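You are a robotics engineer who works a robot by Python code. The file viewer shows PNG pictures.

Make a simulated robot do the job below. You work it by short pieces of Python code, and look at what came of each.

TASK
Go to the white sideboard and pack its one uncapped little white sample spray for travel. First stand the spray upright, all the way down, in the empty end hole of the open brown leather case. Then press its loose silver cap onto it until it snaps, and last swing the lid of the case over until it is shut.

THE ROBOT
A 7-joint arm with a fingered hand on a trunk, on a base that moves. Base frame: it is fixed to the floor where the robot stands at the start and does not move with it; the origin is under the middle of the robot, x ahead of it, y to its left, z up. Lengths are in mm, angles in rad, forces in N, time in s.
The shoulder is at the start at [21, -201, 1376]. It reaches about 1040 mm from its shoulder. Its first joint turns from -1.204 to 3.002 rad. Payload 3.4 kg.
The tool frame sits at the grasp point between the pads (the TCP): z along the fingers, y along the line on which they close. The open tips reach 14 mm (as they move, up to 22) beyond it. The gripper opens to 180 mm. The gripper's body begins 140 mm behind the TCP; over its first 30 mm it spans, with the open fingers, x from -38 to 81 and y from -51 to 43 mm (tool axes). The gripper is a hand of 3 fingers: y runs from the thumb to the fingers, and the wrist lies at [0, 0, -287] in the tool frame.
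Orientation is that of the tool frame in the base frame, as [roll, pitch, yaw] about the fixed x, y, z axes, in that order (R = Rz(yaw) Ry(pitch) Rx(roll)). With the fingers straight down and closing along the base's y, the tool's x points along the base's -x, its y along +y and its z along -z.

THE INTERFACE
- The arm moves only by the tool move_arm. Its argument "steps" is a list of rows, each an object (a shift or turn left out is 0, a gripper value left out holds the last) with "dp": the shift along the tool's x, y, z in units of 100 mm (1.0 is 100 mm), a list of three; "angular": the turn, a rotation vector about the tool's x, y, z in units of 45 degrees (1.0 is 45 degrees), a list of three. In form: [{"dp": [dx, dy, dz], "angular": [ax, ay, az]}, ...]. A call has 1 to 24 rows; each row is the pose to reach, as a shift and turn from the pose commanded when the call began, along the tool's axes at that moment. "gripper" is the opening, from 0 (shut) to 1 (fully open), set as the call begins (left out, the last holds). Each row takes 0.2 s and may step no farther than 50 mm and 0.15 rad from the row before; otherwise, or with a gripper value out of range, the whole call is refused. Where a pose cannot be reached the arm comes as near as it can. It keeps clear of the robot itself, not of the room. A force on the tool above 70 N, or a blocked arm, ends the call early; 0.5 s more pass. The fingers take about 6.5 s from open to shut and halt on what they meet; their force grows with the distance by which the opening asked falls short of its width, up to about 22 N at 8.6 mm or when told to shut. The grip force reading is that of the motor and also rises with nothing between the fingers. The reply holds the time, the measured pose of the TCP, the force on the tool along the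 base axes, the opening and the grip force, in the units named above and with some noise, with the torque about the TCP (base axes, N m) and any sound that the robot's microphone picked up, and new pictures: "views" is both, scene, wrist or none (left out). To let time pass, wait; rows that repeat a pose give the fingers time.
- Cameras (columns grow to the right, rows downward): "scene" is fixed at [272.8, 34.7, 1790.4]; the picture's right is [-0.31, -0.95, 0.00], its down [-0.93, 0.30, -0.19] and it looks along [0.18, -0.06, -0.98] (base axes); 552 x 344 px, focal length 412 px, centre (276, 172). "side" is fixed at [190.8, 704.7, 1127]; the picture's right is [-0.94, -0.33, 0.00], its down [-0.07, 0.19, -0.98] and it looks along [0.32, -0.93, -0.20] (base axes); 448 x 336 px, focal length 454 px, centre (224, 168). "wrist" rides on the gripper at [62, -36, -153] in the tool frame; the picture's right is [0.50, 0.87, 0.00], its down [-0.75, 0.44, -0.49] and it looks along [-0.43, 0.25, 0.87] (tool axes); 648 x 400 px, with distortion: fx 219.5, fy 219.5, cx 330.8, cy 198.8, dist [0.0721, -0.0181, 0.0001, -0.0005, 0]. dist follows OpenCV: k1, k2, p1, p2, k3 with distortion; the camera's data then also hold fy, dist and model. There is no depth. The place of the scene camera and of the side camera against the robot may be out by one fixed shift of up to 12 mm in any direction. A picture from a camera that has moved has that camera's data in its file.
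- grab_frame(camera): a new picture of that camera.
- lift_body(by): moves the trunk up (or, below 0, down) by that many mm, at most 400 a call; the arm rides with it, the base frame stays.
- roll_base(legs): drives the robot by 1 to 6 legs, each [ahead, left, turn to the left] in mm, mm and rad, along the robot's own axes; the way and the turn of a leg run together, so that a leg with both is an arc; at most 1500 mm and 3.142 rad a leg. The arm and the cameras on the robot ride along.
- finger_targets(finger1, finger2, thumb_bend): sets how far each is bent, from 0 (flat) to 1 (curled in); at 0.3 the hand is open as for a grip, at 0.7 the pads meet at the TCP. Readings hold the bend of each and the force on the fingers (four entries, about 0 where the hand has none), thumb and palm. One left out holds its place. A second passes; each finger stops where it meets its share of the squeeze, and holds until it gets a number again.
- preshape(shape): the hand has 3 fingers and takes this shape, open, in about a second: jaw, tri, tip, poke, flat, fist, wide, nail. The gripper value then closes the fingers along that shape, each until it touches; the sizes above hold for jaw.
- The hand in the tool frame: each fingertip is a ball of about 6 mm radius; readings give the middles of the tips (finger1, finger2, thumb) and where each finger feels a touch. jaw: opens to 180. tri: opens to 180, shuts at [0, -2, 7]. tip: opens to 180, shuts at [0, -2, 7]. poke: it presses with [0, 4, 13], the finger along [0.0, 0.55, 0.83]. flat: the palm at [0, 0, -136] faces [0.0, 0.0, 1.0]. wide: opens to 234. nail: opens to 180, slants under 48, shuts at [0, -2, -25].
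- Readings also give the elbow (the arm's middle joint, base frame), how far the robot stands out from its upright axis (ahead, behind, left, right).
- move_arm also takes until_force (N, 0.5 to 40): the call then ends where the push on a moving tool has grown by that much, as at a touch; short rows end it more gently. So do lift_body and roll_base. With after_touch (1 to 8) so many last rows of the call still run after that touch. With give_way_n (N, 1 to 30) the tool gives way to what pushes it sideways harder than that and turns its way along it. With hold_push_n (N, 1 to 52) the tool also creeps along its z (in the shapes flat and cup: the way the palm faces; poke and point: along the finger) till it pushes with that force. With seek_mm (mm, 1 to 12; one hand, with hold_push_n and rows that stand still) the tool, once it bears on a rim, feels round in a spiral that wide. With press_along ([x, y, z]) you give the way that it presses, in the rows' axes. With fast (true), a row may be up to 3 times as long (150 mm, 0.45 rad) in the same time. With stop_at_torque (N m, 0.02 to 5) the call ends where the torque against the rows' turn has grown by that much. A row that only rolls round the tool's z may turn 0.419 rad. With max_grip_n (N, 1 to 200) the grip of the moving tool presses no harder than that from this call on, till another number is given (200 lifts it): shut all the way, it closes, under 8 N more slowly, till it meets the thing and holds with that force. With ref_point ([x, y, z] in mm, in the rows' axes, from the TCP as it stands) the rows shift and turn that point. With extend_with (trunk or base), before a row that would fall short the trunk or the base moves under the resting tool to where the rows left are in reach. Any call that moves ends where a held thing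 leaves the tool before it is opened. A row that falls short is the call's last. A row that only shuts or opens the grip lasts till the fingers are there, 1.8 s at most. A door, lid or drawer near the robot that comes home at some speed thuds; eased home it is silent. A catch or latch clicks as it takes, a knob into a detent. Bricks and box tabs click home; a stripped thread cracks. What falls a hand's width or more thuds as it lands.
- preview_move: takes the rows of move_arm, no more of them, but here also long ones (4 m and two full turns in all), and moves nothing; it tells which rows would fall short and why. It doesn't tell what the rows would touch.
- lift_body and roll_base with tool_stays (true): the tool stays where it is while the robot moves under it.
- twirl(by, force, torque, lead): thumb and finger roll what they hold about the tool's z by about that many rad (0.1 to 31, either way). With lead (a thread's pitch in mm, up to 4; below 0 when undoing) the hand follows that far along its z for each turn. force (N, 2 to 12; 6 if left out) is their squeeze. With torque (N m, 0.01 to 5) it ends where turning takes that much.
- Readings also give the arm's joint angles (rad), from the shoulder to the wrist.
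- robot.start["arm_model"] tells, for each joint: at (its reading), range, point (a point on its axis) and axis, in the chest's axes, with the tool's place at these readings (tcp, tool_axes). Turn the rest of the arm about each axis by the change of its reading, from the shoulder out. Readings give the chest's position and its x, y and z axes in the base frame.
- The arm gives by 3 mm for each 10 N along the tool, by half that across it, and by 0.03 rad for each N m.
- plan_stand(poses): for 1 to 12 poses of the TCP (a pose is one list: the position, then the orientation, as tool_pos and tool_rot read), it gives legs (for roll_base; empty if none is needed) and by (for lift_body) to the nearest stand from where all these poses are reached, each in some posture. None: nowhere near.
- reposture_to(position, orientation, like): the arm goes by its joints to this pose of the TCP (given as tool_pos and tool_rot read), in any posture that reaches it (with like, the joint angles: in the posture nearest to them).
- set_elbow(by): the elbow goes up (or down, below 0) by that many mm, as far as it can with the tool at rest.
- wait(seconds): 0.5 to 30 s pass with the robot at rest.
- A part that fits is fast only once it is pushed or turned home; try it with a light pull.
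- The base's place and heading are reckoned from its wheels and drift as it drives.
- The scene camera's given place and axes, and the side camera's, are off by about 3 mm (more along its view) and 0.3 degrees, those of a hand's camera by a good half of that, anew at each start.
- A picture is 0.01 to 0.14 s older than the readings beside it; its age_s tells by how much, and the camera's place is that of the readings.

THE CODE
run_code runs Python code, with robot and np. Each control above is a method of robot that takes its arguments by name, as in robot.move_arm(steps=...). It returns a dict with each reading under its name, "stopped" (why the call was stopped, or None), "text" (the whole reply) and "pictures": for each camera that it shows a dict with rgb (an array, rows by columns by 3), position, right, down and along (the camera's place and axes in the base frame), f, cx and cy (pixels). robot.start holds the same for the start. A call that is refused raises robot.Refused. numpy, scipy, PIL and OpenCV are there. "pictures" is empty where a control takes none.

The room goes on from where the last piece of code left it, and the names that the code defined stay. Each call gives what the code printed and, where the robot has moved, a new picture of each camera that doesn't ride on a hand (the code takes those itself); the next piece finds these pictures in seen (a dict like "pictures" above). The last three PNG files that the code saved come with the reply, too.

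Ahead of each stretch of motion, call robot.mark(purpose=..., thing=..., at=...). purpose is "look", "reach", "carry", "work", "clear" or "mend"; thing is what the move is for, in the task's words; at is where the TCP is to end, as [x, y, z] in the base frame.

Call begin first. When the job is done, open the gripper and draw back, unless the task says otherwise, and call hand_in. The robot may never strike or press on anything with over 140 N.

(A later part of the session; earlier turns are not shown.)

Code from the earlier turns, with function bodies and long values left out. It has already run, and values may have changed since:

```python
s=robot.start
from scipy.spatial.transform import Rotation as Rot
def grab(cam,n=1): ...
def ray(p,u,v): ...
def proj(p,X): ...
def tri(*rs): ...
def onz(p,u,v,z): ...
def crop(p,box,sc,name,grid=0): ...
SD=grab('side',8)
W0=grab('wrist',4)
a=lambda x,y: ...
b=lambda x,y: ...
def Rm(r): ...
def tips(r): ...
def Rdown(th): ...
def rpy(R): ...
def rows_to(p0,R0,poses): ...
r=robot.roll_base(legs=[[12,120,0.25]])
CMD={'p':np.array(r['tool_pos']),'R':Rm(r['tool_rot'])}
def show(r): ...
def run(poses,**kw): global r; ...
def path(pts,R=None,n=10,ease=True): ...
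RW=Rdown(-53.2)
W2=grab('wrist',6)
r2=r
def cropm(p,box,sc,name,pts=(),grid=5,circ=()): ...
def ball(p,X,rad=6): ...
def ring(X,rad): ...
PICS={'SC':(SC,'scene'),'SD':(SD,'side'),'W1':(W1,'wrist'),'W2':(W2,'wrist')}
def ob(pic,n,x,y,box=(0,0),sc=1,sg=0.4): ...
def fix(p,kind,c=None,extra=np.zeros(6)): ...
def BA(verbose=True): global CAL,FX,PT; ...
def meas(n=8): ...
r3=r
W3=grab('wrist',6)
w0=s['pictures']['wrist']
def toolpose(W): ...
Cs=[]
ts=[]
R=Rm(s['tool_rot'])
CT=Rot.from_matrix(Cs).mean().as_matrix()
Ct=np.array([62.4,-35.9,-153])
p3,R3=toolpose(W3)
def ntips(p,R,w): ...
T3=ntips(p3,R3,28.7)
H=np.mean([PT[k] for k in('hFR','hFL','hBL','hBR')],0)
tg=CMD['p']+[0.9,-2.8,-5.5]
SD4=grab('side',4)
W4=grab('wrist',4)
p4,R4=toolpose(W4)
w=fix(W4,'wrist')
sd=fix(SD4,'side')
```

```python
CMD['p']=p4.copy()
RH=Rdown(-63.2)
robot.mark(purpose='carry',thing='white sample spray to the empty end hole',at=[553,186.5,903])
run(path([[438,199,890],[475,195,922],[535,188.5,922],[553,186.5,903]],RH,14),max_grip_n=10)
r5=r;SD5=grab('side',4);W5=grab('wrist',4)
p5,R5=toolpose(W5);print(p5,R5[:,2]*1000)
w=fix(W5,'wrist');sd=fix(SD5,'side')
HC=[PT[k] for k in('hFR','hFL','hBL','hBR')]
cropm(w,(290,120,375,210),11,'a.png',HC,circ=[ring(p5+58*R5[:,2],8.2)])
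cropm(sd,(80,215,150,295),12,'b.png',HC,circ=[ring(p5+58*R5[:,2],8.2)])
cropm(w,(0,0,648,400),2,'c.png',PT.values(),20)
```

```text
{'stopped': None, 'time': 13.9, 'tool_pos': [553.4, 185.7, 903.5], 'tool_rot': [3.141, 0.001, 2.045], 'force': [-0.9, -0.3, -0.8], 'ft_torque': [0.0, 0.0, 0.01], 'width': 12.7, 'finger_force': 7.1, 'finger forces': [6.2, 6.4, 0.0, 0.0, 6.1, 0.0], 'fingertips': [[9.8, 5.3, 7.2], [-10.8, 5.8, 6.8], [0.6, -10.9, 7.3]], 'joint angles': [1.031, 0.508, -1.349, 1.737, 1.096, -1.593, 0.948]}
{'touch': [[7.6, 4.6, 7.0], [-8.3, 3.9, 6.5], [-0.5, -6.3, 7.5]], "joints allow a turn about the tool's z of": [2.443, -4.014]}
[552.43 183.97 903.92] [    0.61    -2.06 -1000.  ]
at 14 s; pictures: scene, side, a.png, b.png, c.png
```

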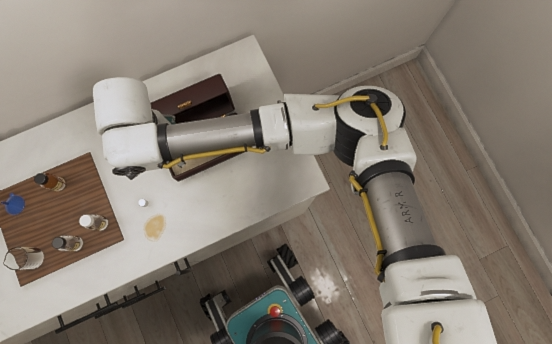

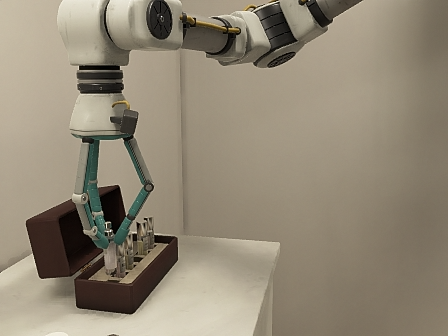

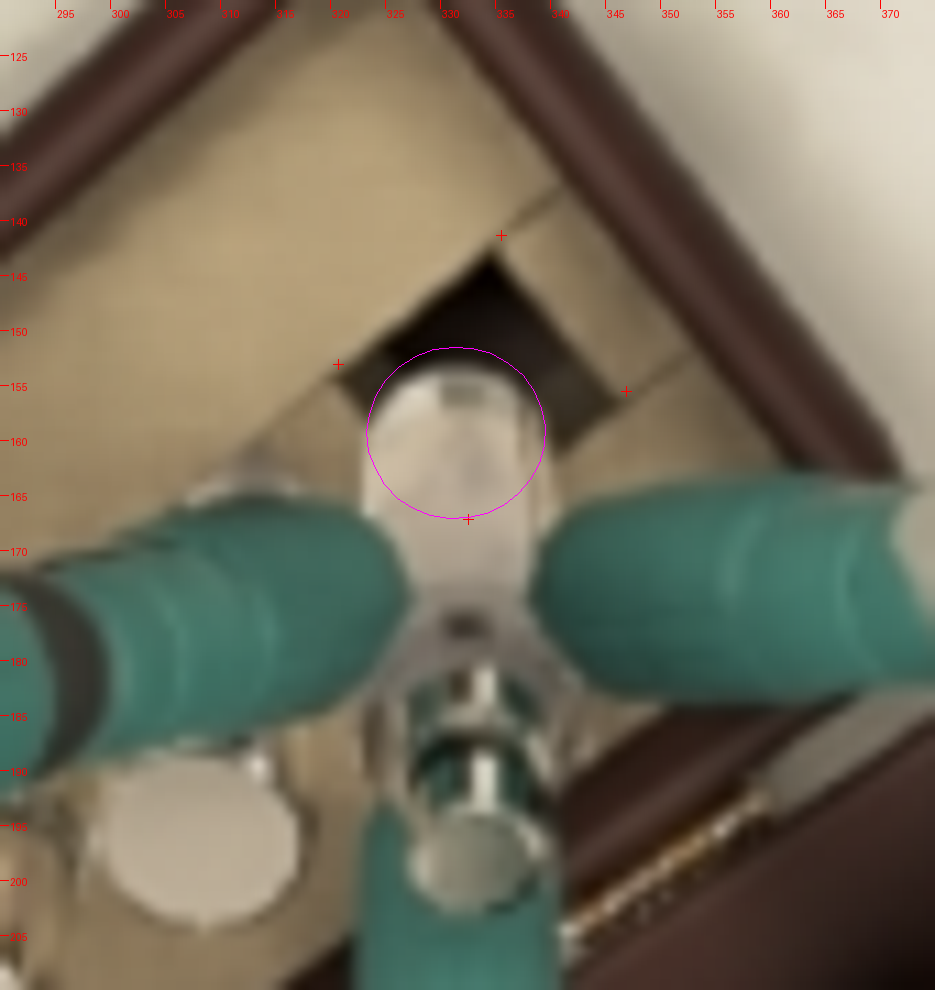

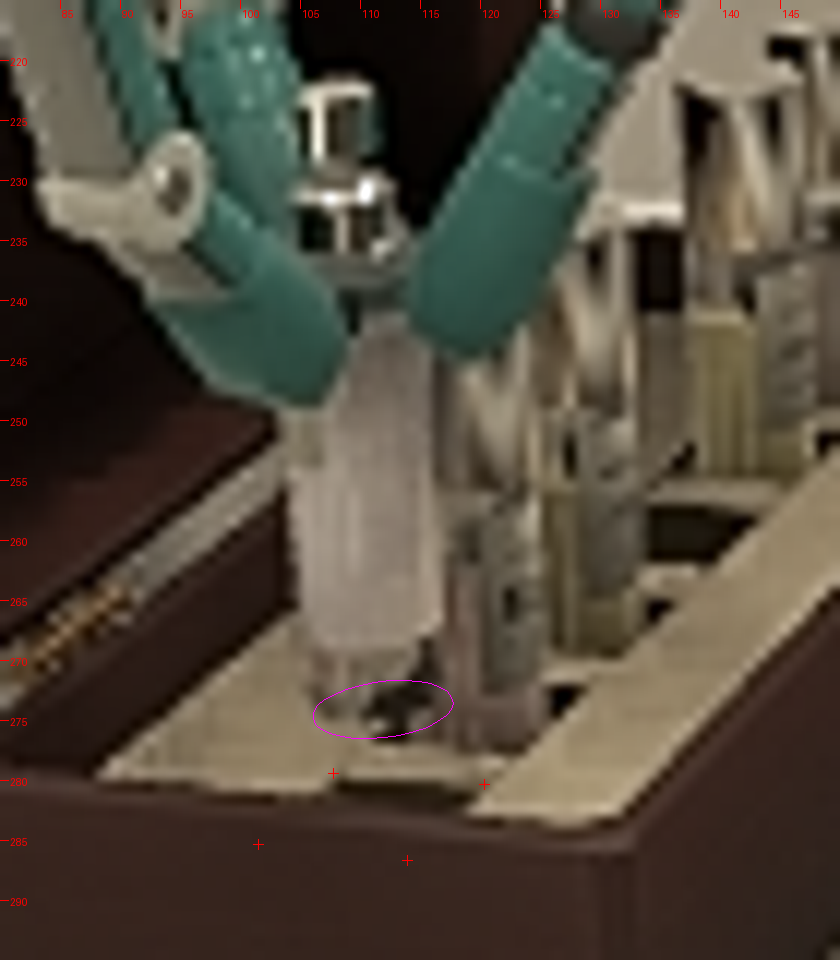

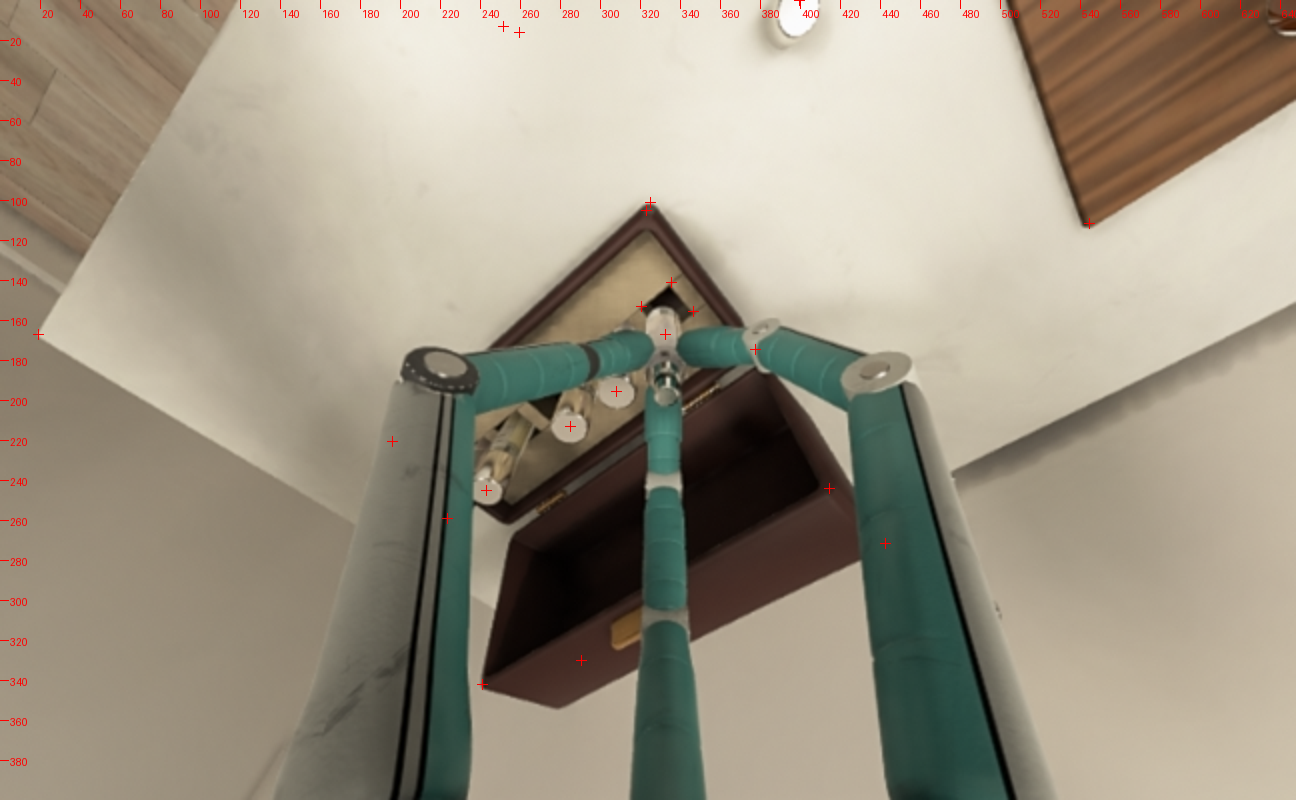

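```python
PICS['W5']=(W5,'wrist')
for n,q in [('hFR',(336,381)),('hFL',(493,252)),('hBL',(620,403)),('cap1',(201,840))]: ob('W5',n,*q,(290,120),11,.3)
for n,q in [('cap2',(570,427)),('cap4',(487,490)),('b2',(1087,226)),('tc',(39,334))]: ob('W5',n,*q,sc=2,sg=.7)
ob('W5','foot5',457,446,(290,120),11,.6);ob('SD','foot5',378,710,(80,215),12,.6)
ob('W5','top5',471,861,(290,120),11,.4);ob('SD','top5',338,85,(80,215),12,.4)
BA()
H=np.mean([PT[k] for k in('hFR','hFL','hBL','hBR')],0);print('hole',H,'tool',p5)
```

```text
cal [ 3.26 -1.07 -1.03] [1.37 0.17 2.22] [2.3  1.99 3.61] [-1.35 -0.47 -2.2 ] [-3.89 -3.9   2.53] [-1.05 -1.31 -3.73] [1.16 0.67 4.88] -0.03065869824810097
BLrim [593.16 215.03 845.15] [1.46 1.15 1.47]
FLbot [508.01 204.78 802.83] [1.05 0.9  1.52]
FLrim [506.62 204.93 846.35] [1.1  0.84 1.4 ]
FRrim [530.45  11.05 844.47] [1.5  1.93 1.89]
b1 [411.58 356.47 815.36] [1.46 3.58 6.5 ]
b2 [643.35 387.78 807.57] [1.73 1.4  2.21]
cap [479.92 294.7  825.58] [0.81 0.81 1.25]
cap1 [556.82 156.43 888.38] [0.51 0.51 0.83]
cap2 [559.97 127.6  888.48] [0.58 0.53 0.79]
cap4 [567.03  68.71 887.96] [0.59 0.63 0.81]
cap5 [570.32  38.72 887.45] [0.62 0.68 0.83]
foot5 [553.18 183.86 845.62] [0.8  0.79 1.33]
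hBL [562.01 197.14 832.83] [0.69 0.44 1.12]
hBR [564.6  177.34 832.71] [0.83 0.5  1.06]
hFL [542.95 194.95 832.68] [0.65 0.42 1.1 ]
hFR [544.88 175.39 833.06] [0.58 0.44 0.94]
lipL [613.15 215.71 935.11] [1.53 1.51 1.46]
lipR [635.42  24.33 934.81] [1.64 1.8  1.83]
ssh [435.82 200.19 859.11] [0.49 0.44 0.84]
stop [437.   199.28 877.18] [0.47 0.42 0.8 ]
tc [ 376.14 -139.71  799.13] [0.78 1.07 1.11]
tc2 [821.25 -87.76 798.91] [4.01 1.5  6.23]
top5 [553.2  184.47 924.56] [0.63 0.57 0.94]
topL [661.86 222.75 926.41] [1.68 1.52 1.56]
[('SC', 'b1', array([ 1.84, -0.56])), ('SD', 'hFR', array([-2.18, -0.36])), ('W3', array([454.21, 194.86, 857.43]), array([ 0.45, -2.06]))]
hole [553.61 186.2  832.82] tool [552.43 183.97 903.92]
at 14 s; pictures: none, as the robot has not moved
```

```python
CMD['p']=p5.copy()
x,y=p5[0]+0.4,p5[1]+2.2
robot.mark(purpose='carry',thing='white sample spray into the empty end hole',at=[x,y,864])
run([(np.array([x,y,z]),RH) for z in (901,897,893,888,883,878,873,870,868,866,864.5,863,861.5,860,858.5)],until_force=3.5)
r6=r;SD6=grab('side',2);W6=grab('wrist',2)
p6,R6=toolpose(W6);print(p6,R6[:,2]*1000)
w=fix(W6,'wrist');sd=fix(SD6,'side')
HC=[PT[k] for k in('hFR','hFL','hBL','hBR')]
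cropm(w,(290,140,375,230),11,'a.png',HC)
cropm(sd,(30,170,190,320),6,'b.png',HC)
```

```text
{'stopped': "stopped in row 15: the force on the tool changed by as much as was asked; the commanded pose now lies on the row's line, as far along as the tool got", 'time': 17.4, 'tool_pos': [554.2, 188.1, 862.9], 'tool_rot': [-3.139, -0.001, 2.035], 'force': [-0.4, -0.3, 0.7], 'ft_torque': [0.0, -0.01, 0.0], 'width': 13.3, 'finger_force': 9.1, 'finger forces': [8.8, 8.3, 0.0, 0.0, 8.2, 0.1], 'fingertips': [[9.8, 5.3, 7.2], [-10.8, 5.8, 6.8], [0.6, -10.9, 7.3]], 'joint angles': [0.993, 0.483, -1.389, 1.663, 1.052, -1.518, 0.932]}
{'touch': [[7.2, 4.3, 7.6], [-8.4, 3.9, 6.9], [0.3, -7.3, 6.7]], "joints allow a turn about the tool's z of": [3.142, -4.014], 'stopped in row 15': "the force on the tool changed by as much as was asked; the commanded pose now lies on the row's line, as far along as the tool got"}
[553.02 188.57 862.68] [   -1.21    -1.35 -1000.  ]
at 17 s; pictures: scene, side, a.png, b.png
```

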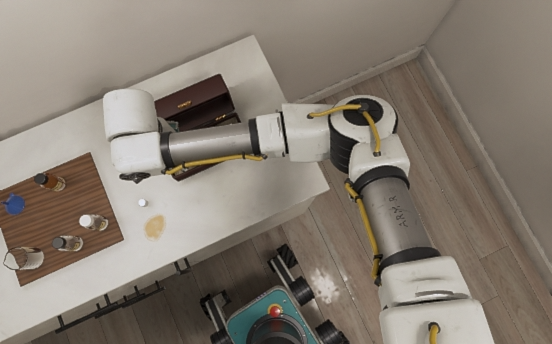

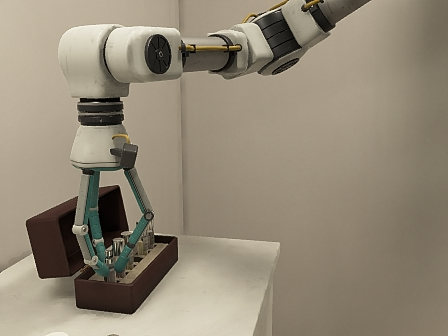

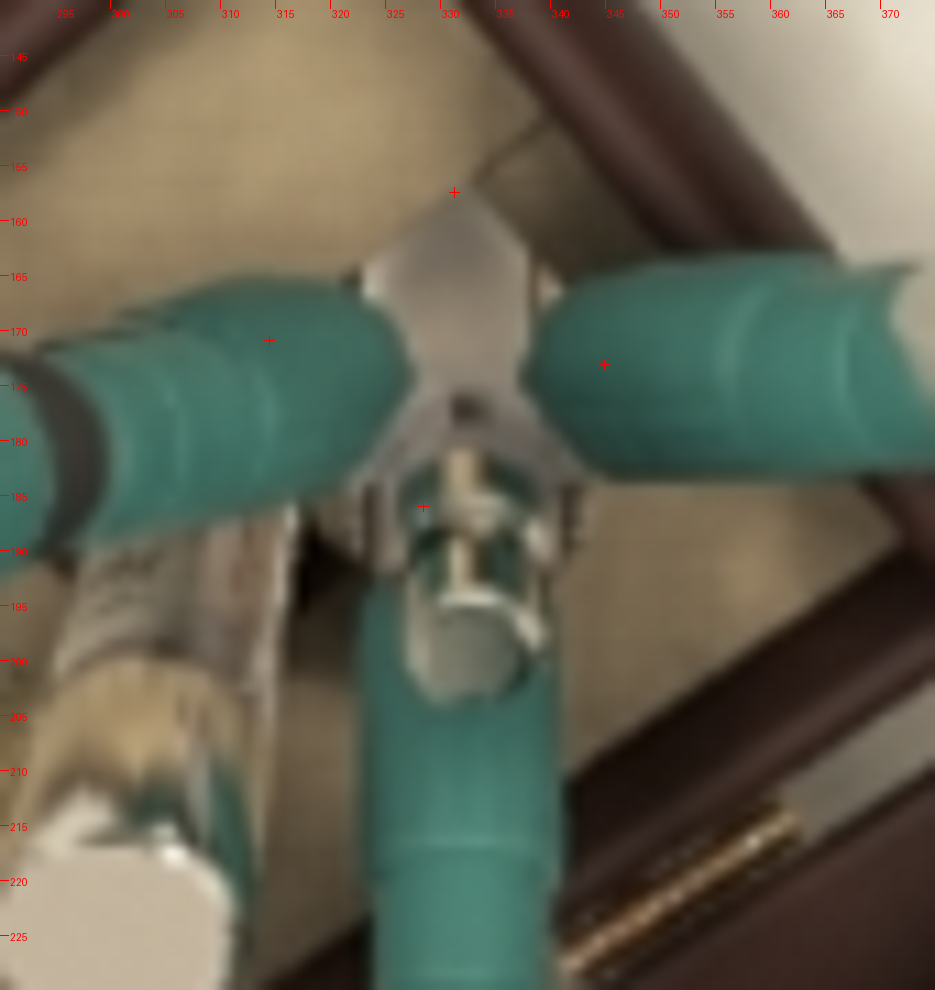

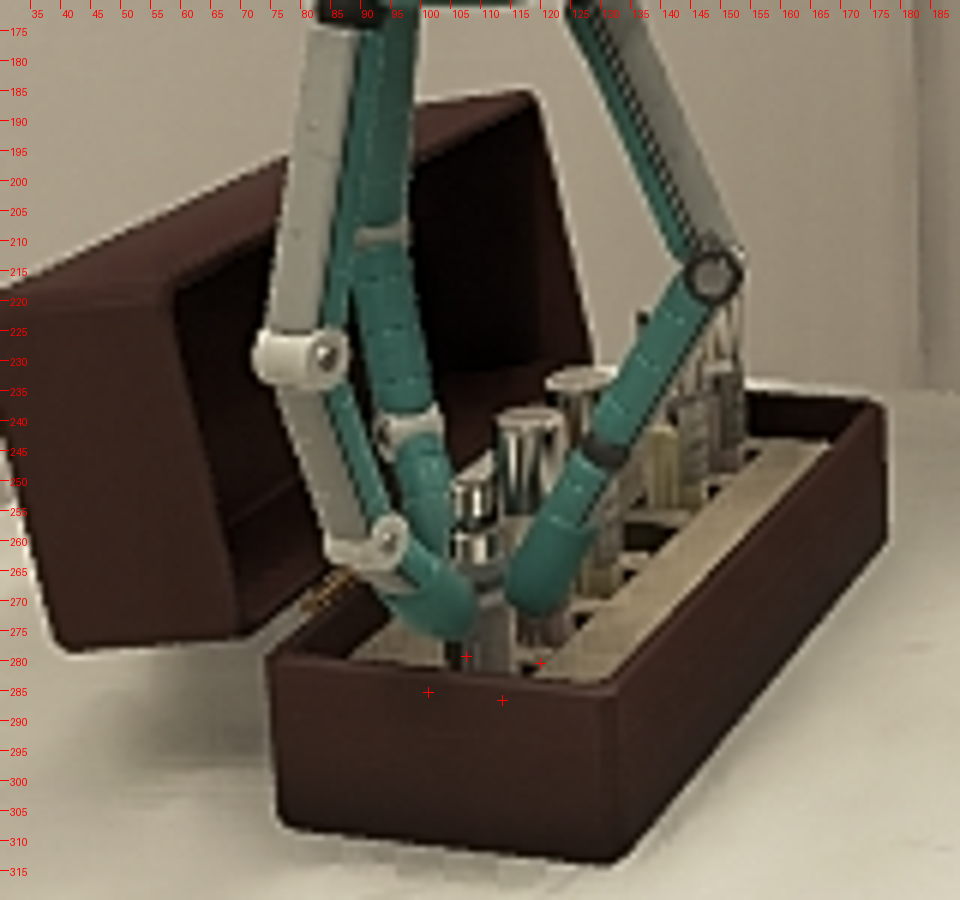

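```python
CMD['p']=p6.copy();CMD['R']=RH
robot.mark(purpose='clear',thing='white sample spray',at=[553,188.5,905])
run([(p6+[0,0,dz],RH) for dz in (0,0,4,14,28,42)],gripper=0.17)
SD7=grab('side',2);W7=grab('wrist',2);p7,R7=toolpose(W7);print(p7)
if r['stopped'] is None and r['width']>26:
    robot.mark(purpose='reach',thing='loose silver cap',at=[480,294.7,838])
    run(path([[540,208,912],[492,278,885],[480,294.7,855],[480,294.7,838]],RH,11))
SD8=grab('side',2);W8=grab('wrist',2);SC8=grab('scene',2);p8,R8=toolpose(W8);print(p8,R8[:,2]*1000)
cropm(fix(W7,'wrist'),(290,130,375,220),11,'a.png',HC)
cropm(fix(SD8,'side'),(70,225,170,336),9,'b.png',HC+[PT['cap']])
cropm(fix(W8,'wrist'),(290,130,375,220),11,'c.png',[PT['cap']],circ=[ring(PT['cap'],8.5)])
```

```text
{'stopped': None, 'time': 20.0, 'tool_pos': [552.4, 188.2, 904.4], 'tool_rot': [-3.141, -0.001, 2.035], 'force': [-0.3, 0.2, 0.3], 'ft_torque': [0.01, 0.0, -0.02], 'width': 30.9, 'finger_force': 0.2, 'finger forces': [0.0, 0.1, 0.0, 0.0, 0.0, 0.0], 'fingertips': [[18.7, 10.9, 6.9], [-19.0, 11.3, 7.3], [-0.1, -22.4, 7.8]], 'joint angles': [1.033, 0.503, -1.351, 1.733, 1.096, -1.593, 0.96]}
{"joints allow a turn about the tool's z of": [2.443, -4.014]}
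[552.43 187.11 904.46]
{'stopped': None, 'time': 22.6, 'tool_pos': [479.6, 295.4, 838.8], 'tool_rot': [-3.139, 0.001, 2.035], 'force': [-0.8, -0.7, 0.0], 'ft_torque': [-0.04, -0.02, -0.01], 'width': 30.9, 'finger_force': 0.1, 'finger forces': [0.0, 0.0, 0.0, 0.1, 0.1, 0.0], 'fingertips': [[18.7, 10.9, 6.9], [-19.0, 11.3, 7.3], [-0.1, -22.4, 7.8]], 'joint angles': [0.951, 0.257, -1.457, 1.606, 0.969, -1.539, 1.11]}
{"joints allow a turn about the tool's z of": [2.793, -4.189]}
[480.11 295.29 838.7 ] [    0.88    -1.28 -1000.  ]
at 23 s; pictures: scene, side, a.png, b.png, c.png
```

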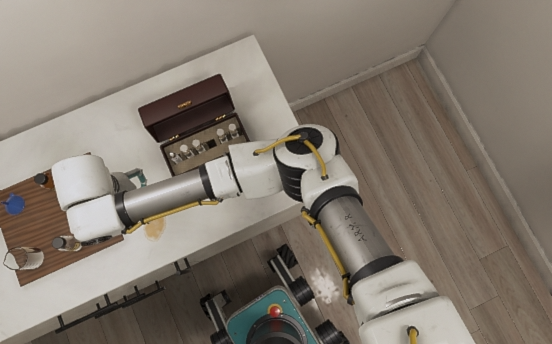

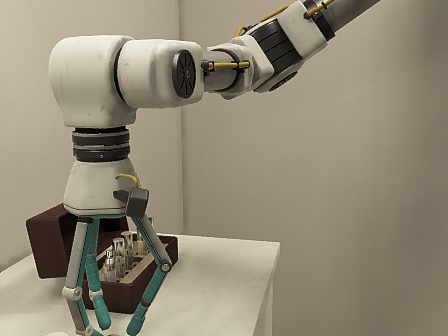

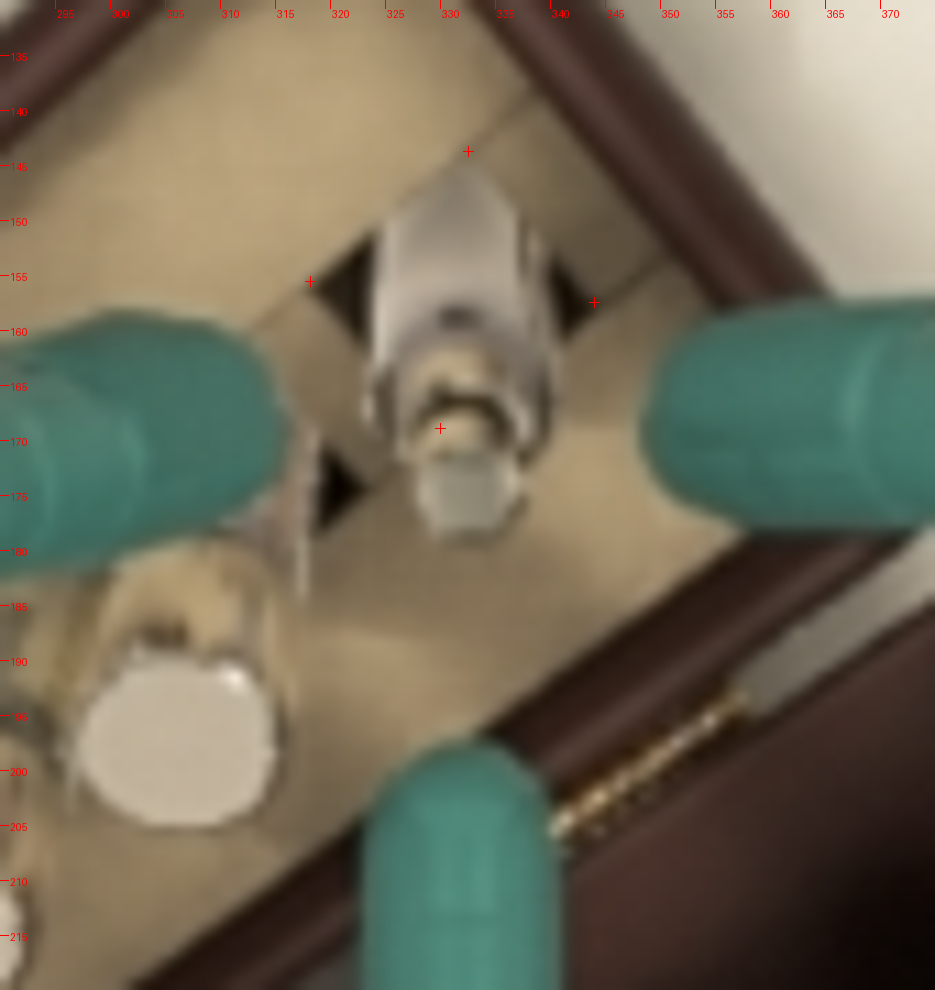

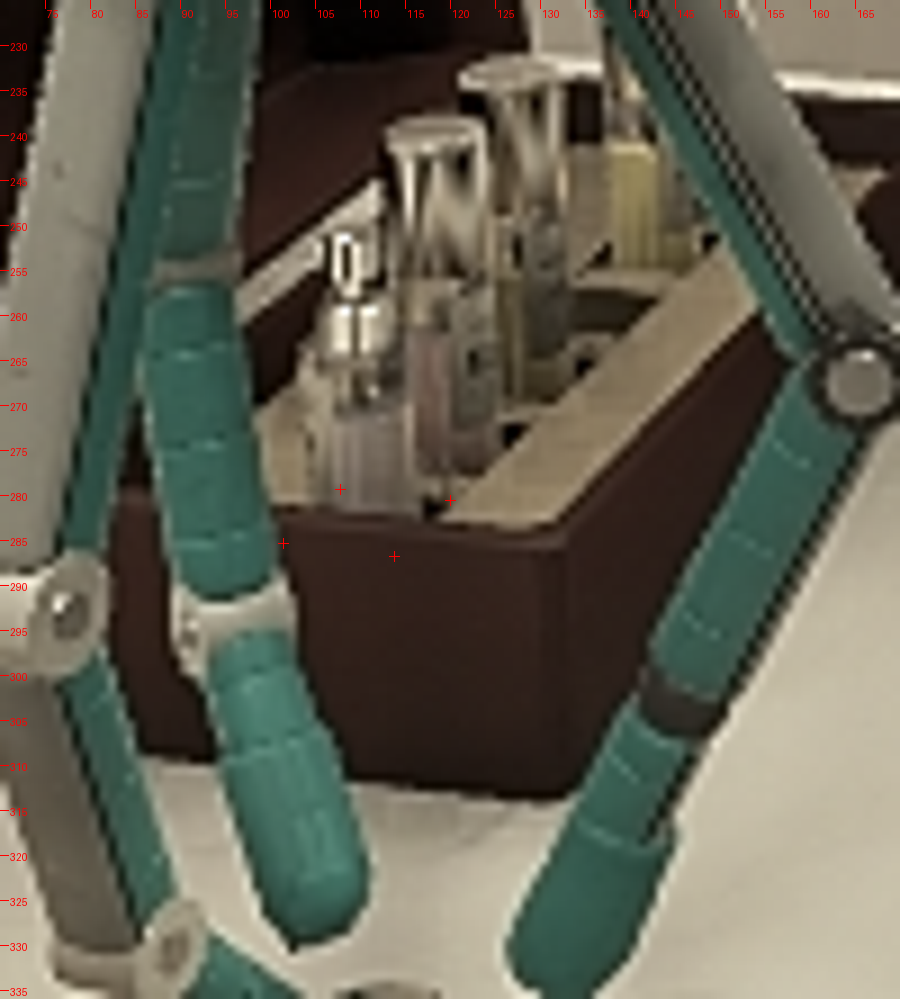

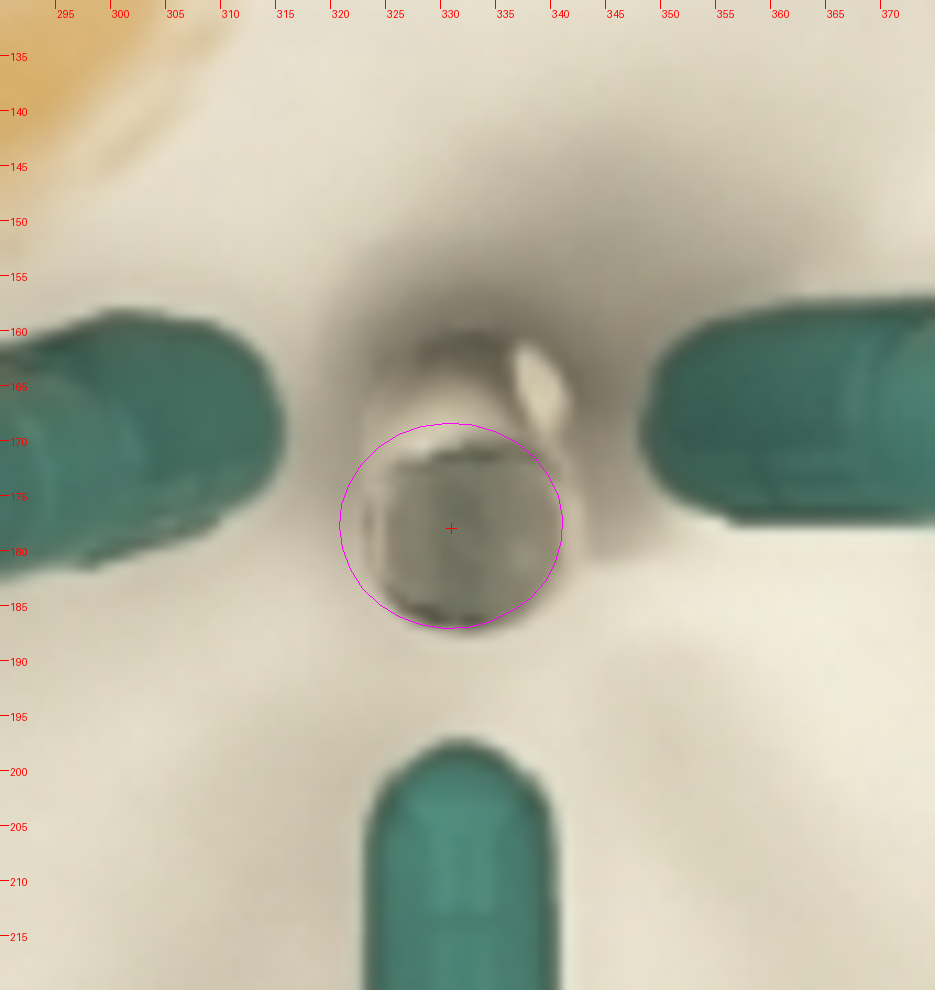

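```python
PICS['W7']=(W7,'wrist');PICS['W8']=(W8,'wrist')
ob('W8','cap',468,535,(290,130),11,.3)
for n,q in [('hFR',(309,290)),('hBL',(596,312)),('cap1',(174,740)),('head',(469,495))]: ob('W7',n,*q,(290,130),11,.3)
ob('SD','head',354,224,(70,225),9,.5)
BA()
cropm(fix(SC8,'scene'),(155,135,205,180),18,'a.png',[PT['head']],circ=[ring(PT['head'],4.5),ring(PT['cap1'],8)])
cropm(fix(SD8,'side'),(95,235,130,285),20,'b.png',[PT['head']],circ=[ring(PT['head'],4.5),ring(PT['cap1'],8),ring(PT['cap1']-[0,0,25],8),ring(PT['head']-[0,0,19],8)])
cropm(fix(W7,'wrist'),(310,140,350,190),20,'c.png',[PT['head']],circ=[ring(PT['head'],4.5),ring(PT['head']-[0,0,19],8)])
```

```text
cal [ 3.26 -0.83 -0.94] [1.51 0.2  1.98] [2.26 2.1  4.56] [-1.48 -0.39 -2.53] [-3.79 -3.32  3.58] [-1.17 -1.31 -4.07] [1.37 0.91 5.52] -0.030284996864821
BLrim [593.32 215.   845.25] [1.45 1.15 1.47]
FLbot [508.13 204.81 802.8 ] [1.05 0.9  1.52]
FLrim [506.74 204.94 846.36] [1.1  0.84 1.4 ]
FRrim [530.37  11.04 844.53] [1.49 1.93 1.89]
b1 [412.31 358.67 811.73] [1.33 3.18 5.78]
b2 [643.51 387.85 807.88] [1.72 1.39 2.21]
cap [480.67 295.27 825.63] [0.65 0.54 1.23]
cap1 [556.61 156.57 888.45] [0.49 0.48 0.84]
cap2 [559.98 127.52 888.61] [0.57 0.52 0.79]
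cap4 [566.98  68.62 888.09] [0.58 0.62 0.81]
cap5 [570.25  38.63 887.58] [0.61 0.67 0.83]
foot5 [553.23 183.87 845.7 ] [0.79 0.79 1.33]
hBL [562.39 197.05 832.64] [0.62 0.42 1.09]
hBR [564.72 177.3  832.77] [0.82 0.5  1.06]
hFL [543.   194.96 832.79] [0.63 0.42 1.09]
hFR [545.05 175.25 833.05] [0.52 0.42 0.92]
head [552.86 187.73 884.56] [0.61 0.53 1.1 ]
lipL [613.26 215.65 935.29] [1.52 1.5  1.47]
lipR [635.35  24.18 935.  ] [1.63 1.8  1.84]
ssh [435.85 200.19 859.04] [0.49 0.44 0.84]
stop [437.04 199.25 877.12] [0.47 0.42 0.79]
tc [ 375.88 -139.73  799.07] [0.76 1.05 1.11]
tc2 [821.01 -88.05 799.16] [4.   1.49 6.23]
top5 [553.16 184.09 924.52] [0.63 0.59 0.95]
topL [662.03 222.63 926.62] [1.67 1.52 1.57]
[('SC', 'cap', array([-1.94,  0.02])), ('SD', 'hFR', array([-2.12, -0.37])), ('W3', array([454.21, 194.86, 857.43]), array([ 0.45, -2.1 ]))]
at 23 s; pictures: a.png, b.png, c.png
```

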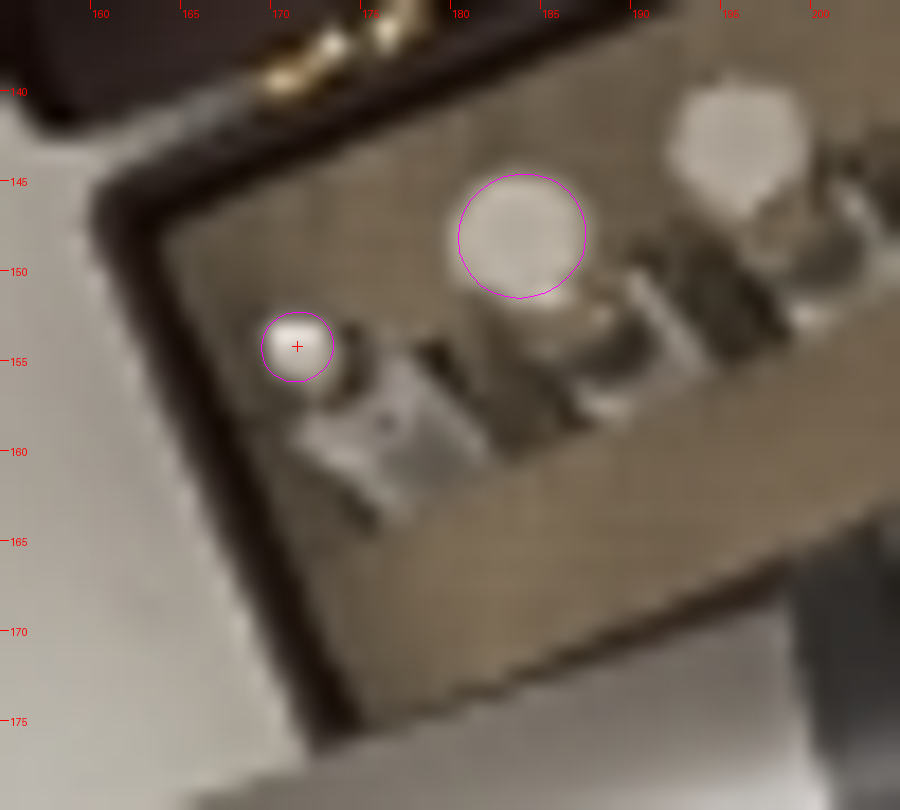

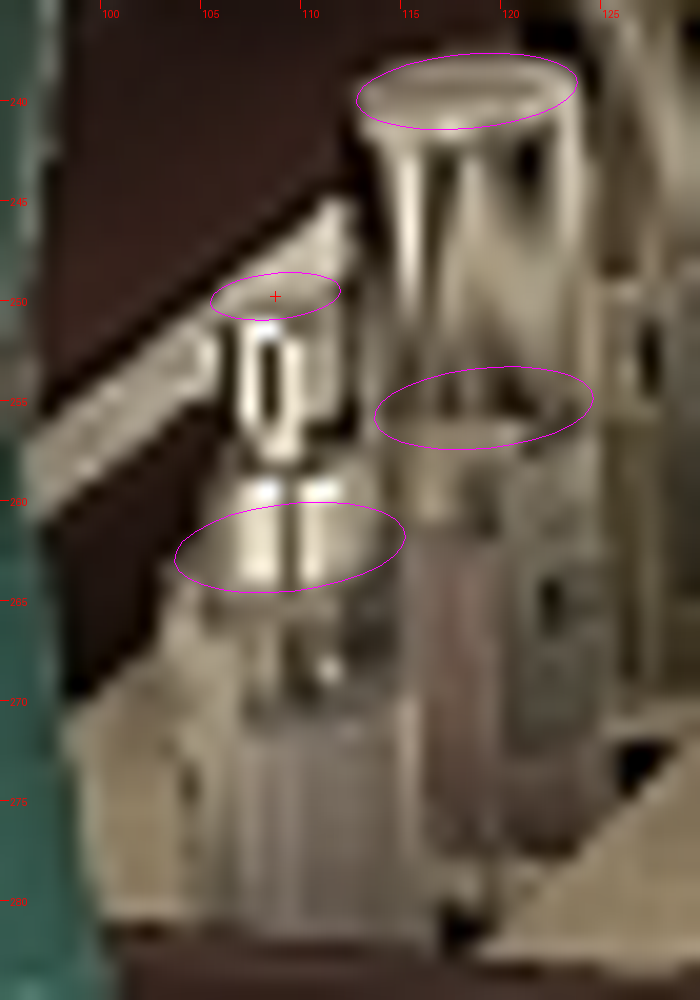

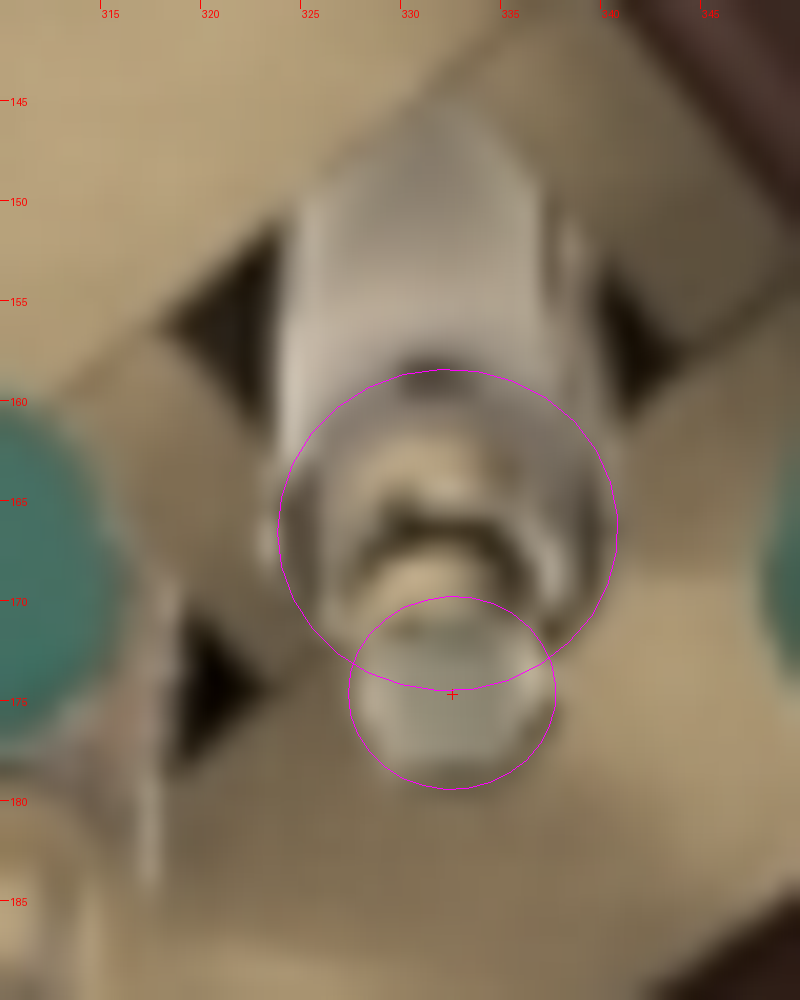

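```python
CMD['p']=p8.copy()
robot.mark(purpose='reach',thing='loose silver cap',at=[480.8,295.2,822])
run(path([[480.8,294.9,822]],RH,3),gripper=0.135)
W9=grab('wrist',1);p9,R9=toolpose(W9);print(p9)
e=np.array([480.8,295.2,822])-p9
if np.linalg.norm(e)<1: e*=0
run([(CMD['p']+e,RH)],gripper=0,max_grip_n=12)
r10=r;W10=grab('wrist',2);p10,R10=toolpose(W10);print(p10)
cropm(fix(W9,'wrist'),(300,150,365,215),14,'a.png',[PT['cap']],circ=[ring(PT['cap'],8),ring(PT['cap']-[0,0,25],8)])
cropm(fix(W10,'wrist'),(300,150,365,215),14,'b.png',[PT['cap']],circ=[ring(PT['cap'],8),ring(PT['cap']-[0,0,25],8)])
```

```text
{'stopped': None, 'time': 23.8, 'tool_pos': [480.9, 294.5, 821.4], 'tool_rot': [-3.139, 0.001, 2.035], 'force': [-0.1, 0.0, -0.2], 'ft_torque': [-0.01, -0.01, 0.0], 'width': 23.9, 'finger_force': 0.0, 'finger forces': [0.0, 0.1, 0.0, 0.0, 0.0, 0.0], 'fingertips': [[16.5, 9.1, 8.8], [-16.1, 8.8, 6.7], [0.1, -18.1, 6.9]], 'joint angles': [0.934, 0.25, -1.468, 1.571, 0.951, -1.508, 1.094]}
{"joints allow a turn about the tool's z of": [2.793, -4.189]}
[482.47 294.03 820.71]
{'stopped': None, 'time': 24.7, 'tool_pos': [480.3, 296.5, 821.5], 'tool_rot': [-3.141, 0.001, 2.035], 'force': [0.7, -0.6, 0.0], 'ft_torque': [0.0, 0.02, 0.0], 'width': 13.7, 'finger_force': 11.4, 'finger forces': [6.9, 6.8, 0.0, 0.0, 6.6, 0.0], 'fingertips': [[11.5, 6.1, 6.8], [-11.1, 6.6, 6.9], [-0.6, -12.4, 6.8]], 'joint angles': [0.934, 0.248, -1.468, 1.573, 0.949, -1.511, 1.098]}
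{'touch': [[6.8, 4.1, 6.9], [-7.2, 3.9, 6.9], [0.3, -9.1, 7.4]], "joints allow a turn about the tool's z of": [2.793, -4.189]}
[478.96 295.71 822.61]
at 25 s; pictures: scene, side, a.png, b.png
```

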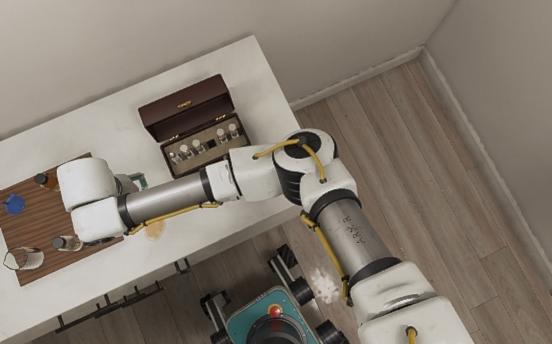

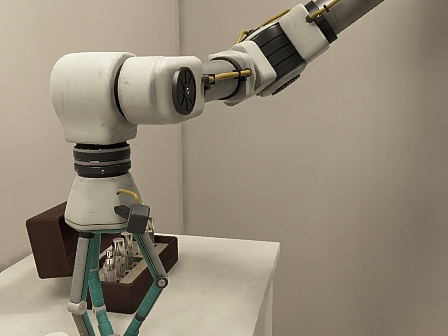

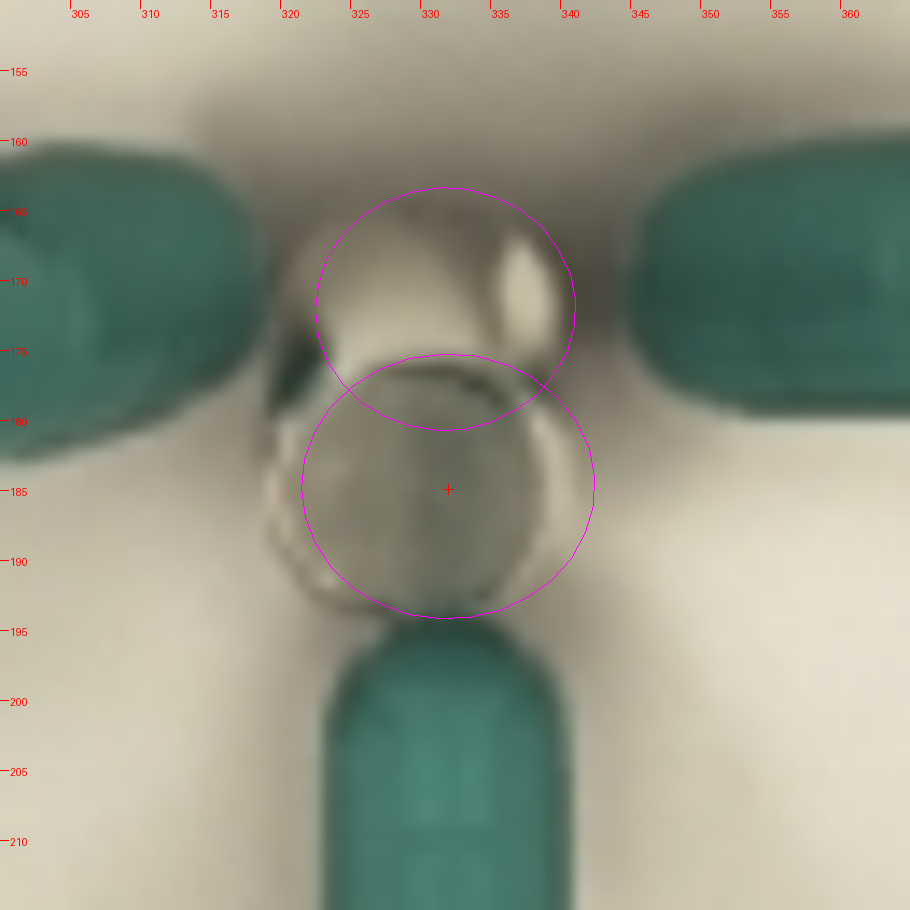

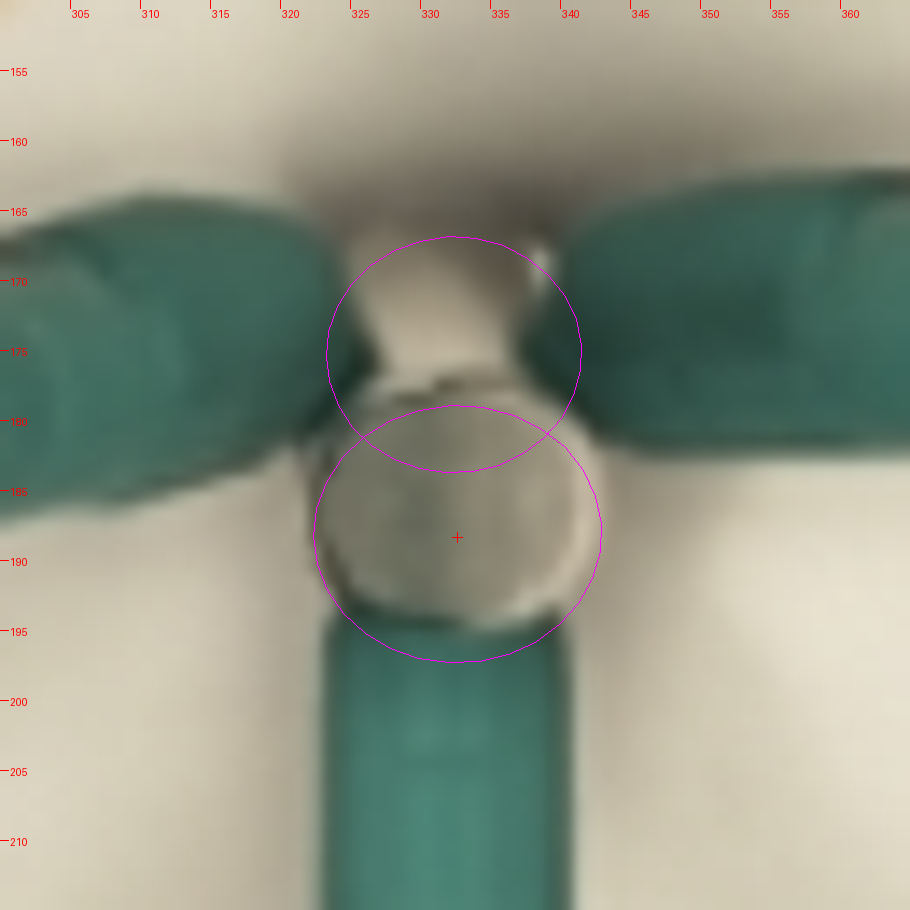

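```python
CMD['p']=np.array([479.7,296.0,822.3])
robot.mark(purpose='carry',thing='silver cap onto the spray',at=[552.9,187.5,912])
run(path([[481,294,860],[505,258,910],[542,203,922],[552.9,187.5,912]],RH,13),max_grip_n=200)
r11=r;SD11=grab('side',2);W11=grab('wrist',2);p11,R11=toolpose(W11);print(p11)
cropm(fix(W11,'wrist'),(295,140,365,215),13,'a.png',[PT['head'],PT['cap1']]+HC)
cropm(fix(SD11,'side'),(85,210,135,280),14,'b.png',[PT['head']],circ=[ring(PT['head'],4.5)])
cropm(fix(SD11,'side'),(90,215,130,265),20,'c.png')
```

```text
{'stopped': None, 'time': 27.9, 'tool_pos': [552.5, 187.1, 913.0], 'tool_rot': [-3.141, -0.001, 2.035], 'force': [-0.5, 0.0, -0.2], 'ft_torque': [0.01, -0.02, 0.0], 'width': 14.6, 'finger_force': 22.1, 'finger forces': [20.5, 20.6, 0.0, 0.0, 21.1, 0.0], 'fingertips': [[10.1, 5.7, 7.3], [-10.9, 6.8, 7.5], [-0.1, -11.1, 6.1]], 'joint angles': [1.044, 0.51, -1.347, 1.747, 1.108, -1.604, 0.965]}
{'touch': [[8.0, 4.6, 7.0], [-8.2, 5.1, 7.0], [-0.3, -8.5, 5.7]], "joints allow a turn about the tool's z of": [2.443, -4.014]}
[551.83 186.95 912.4 ]
at 28 s; pictures: scene, side, a.png, b.png, c.png
```

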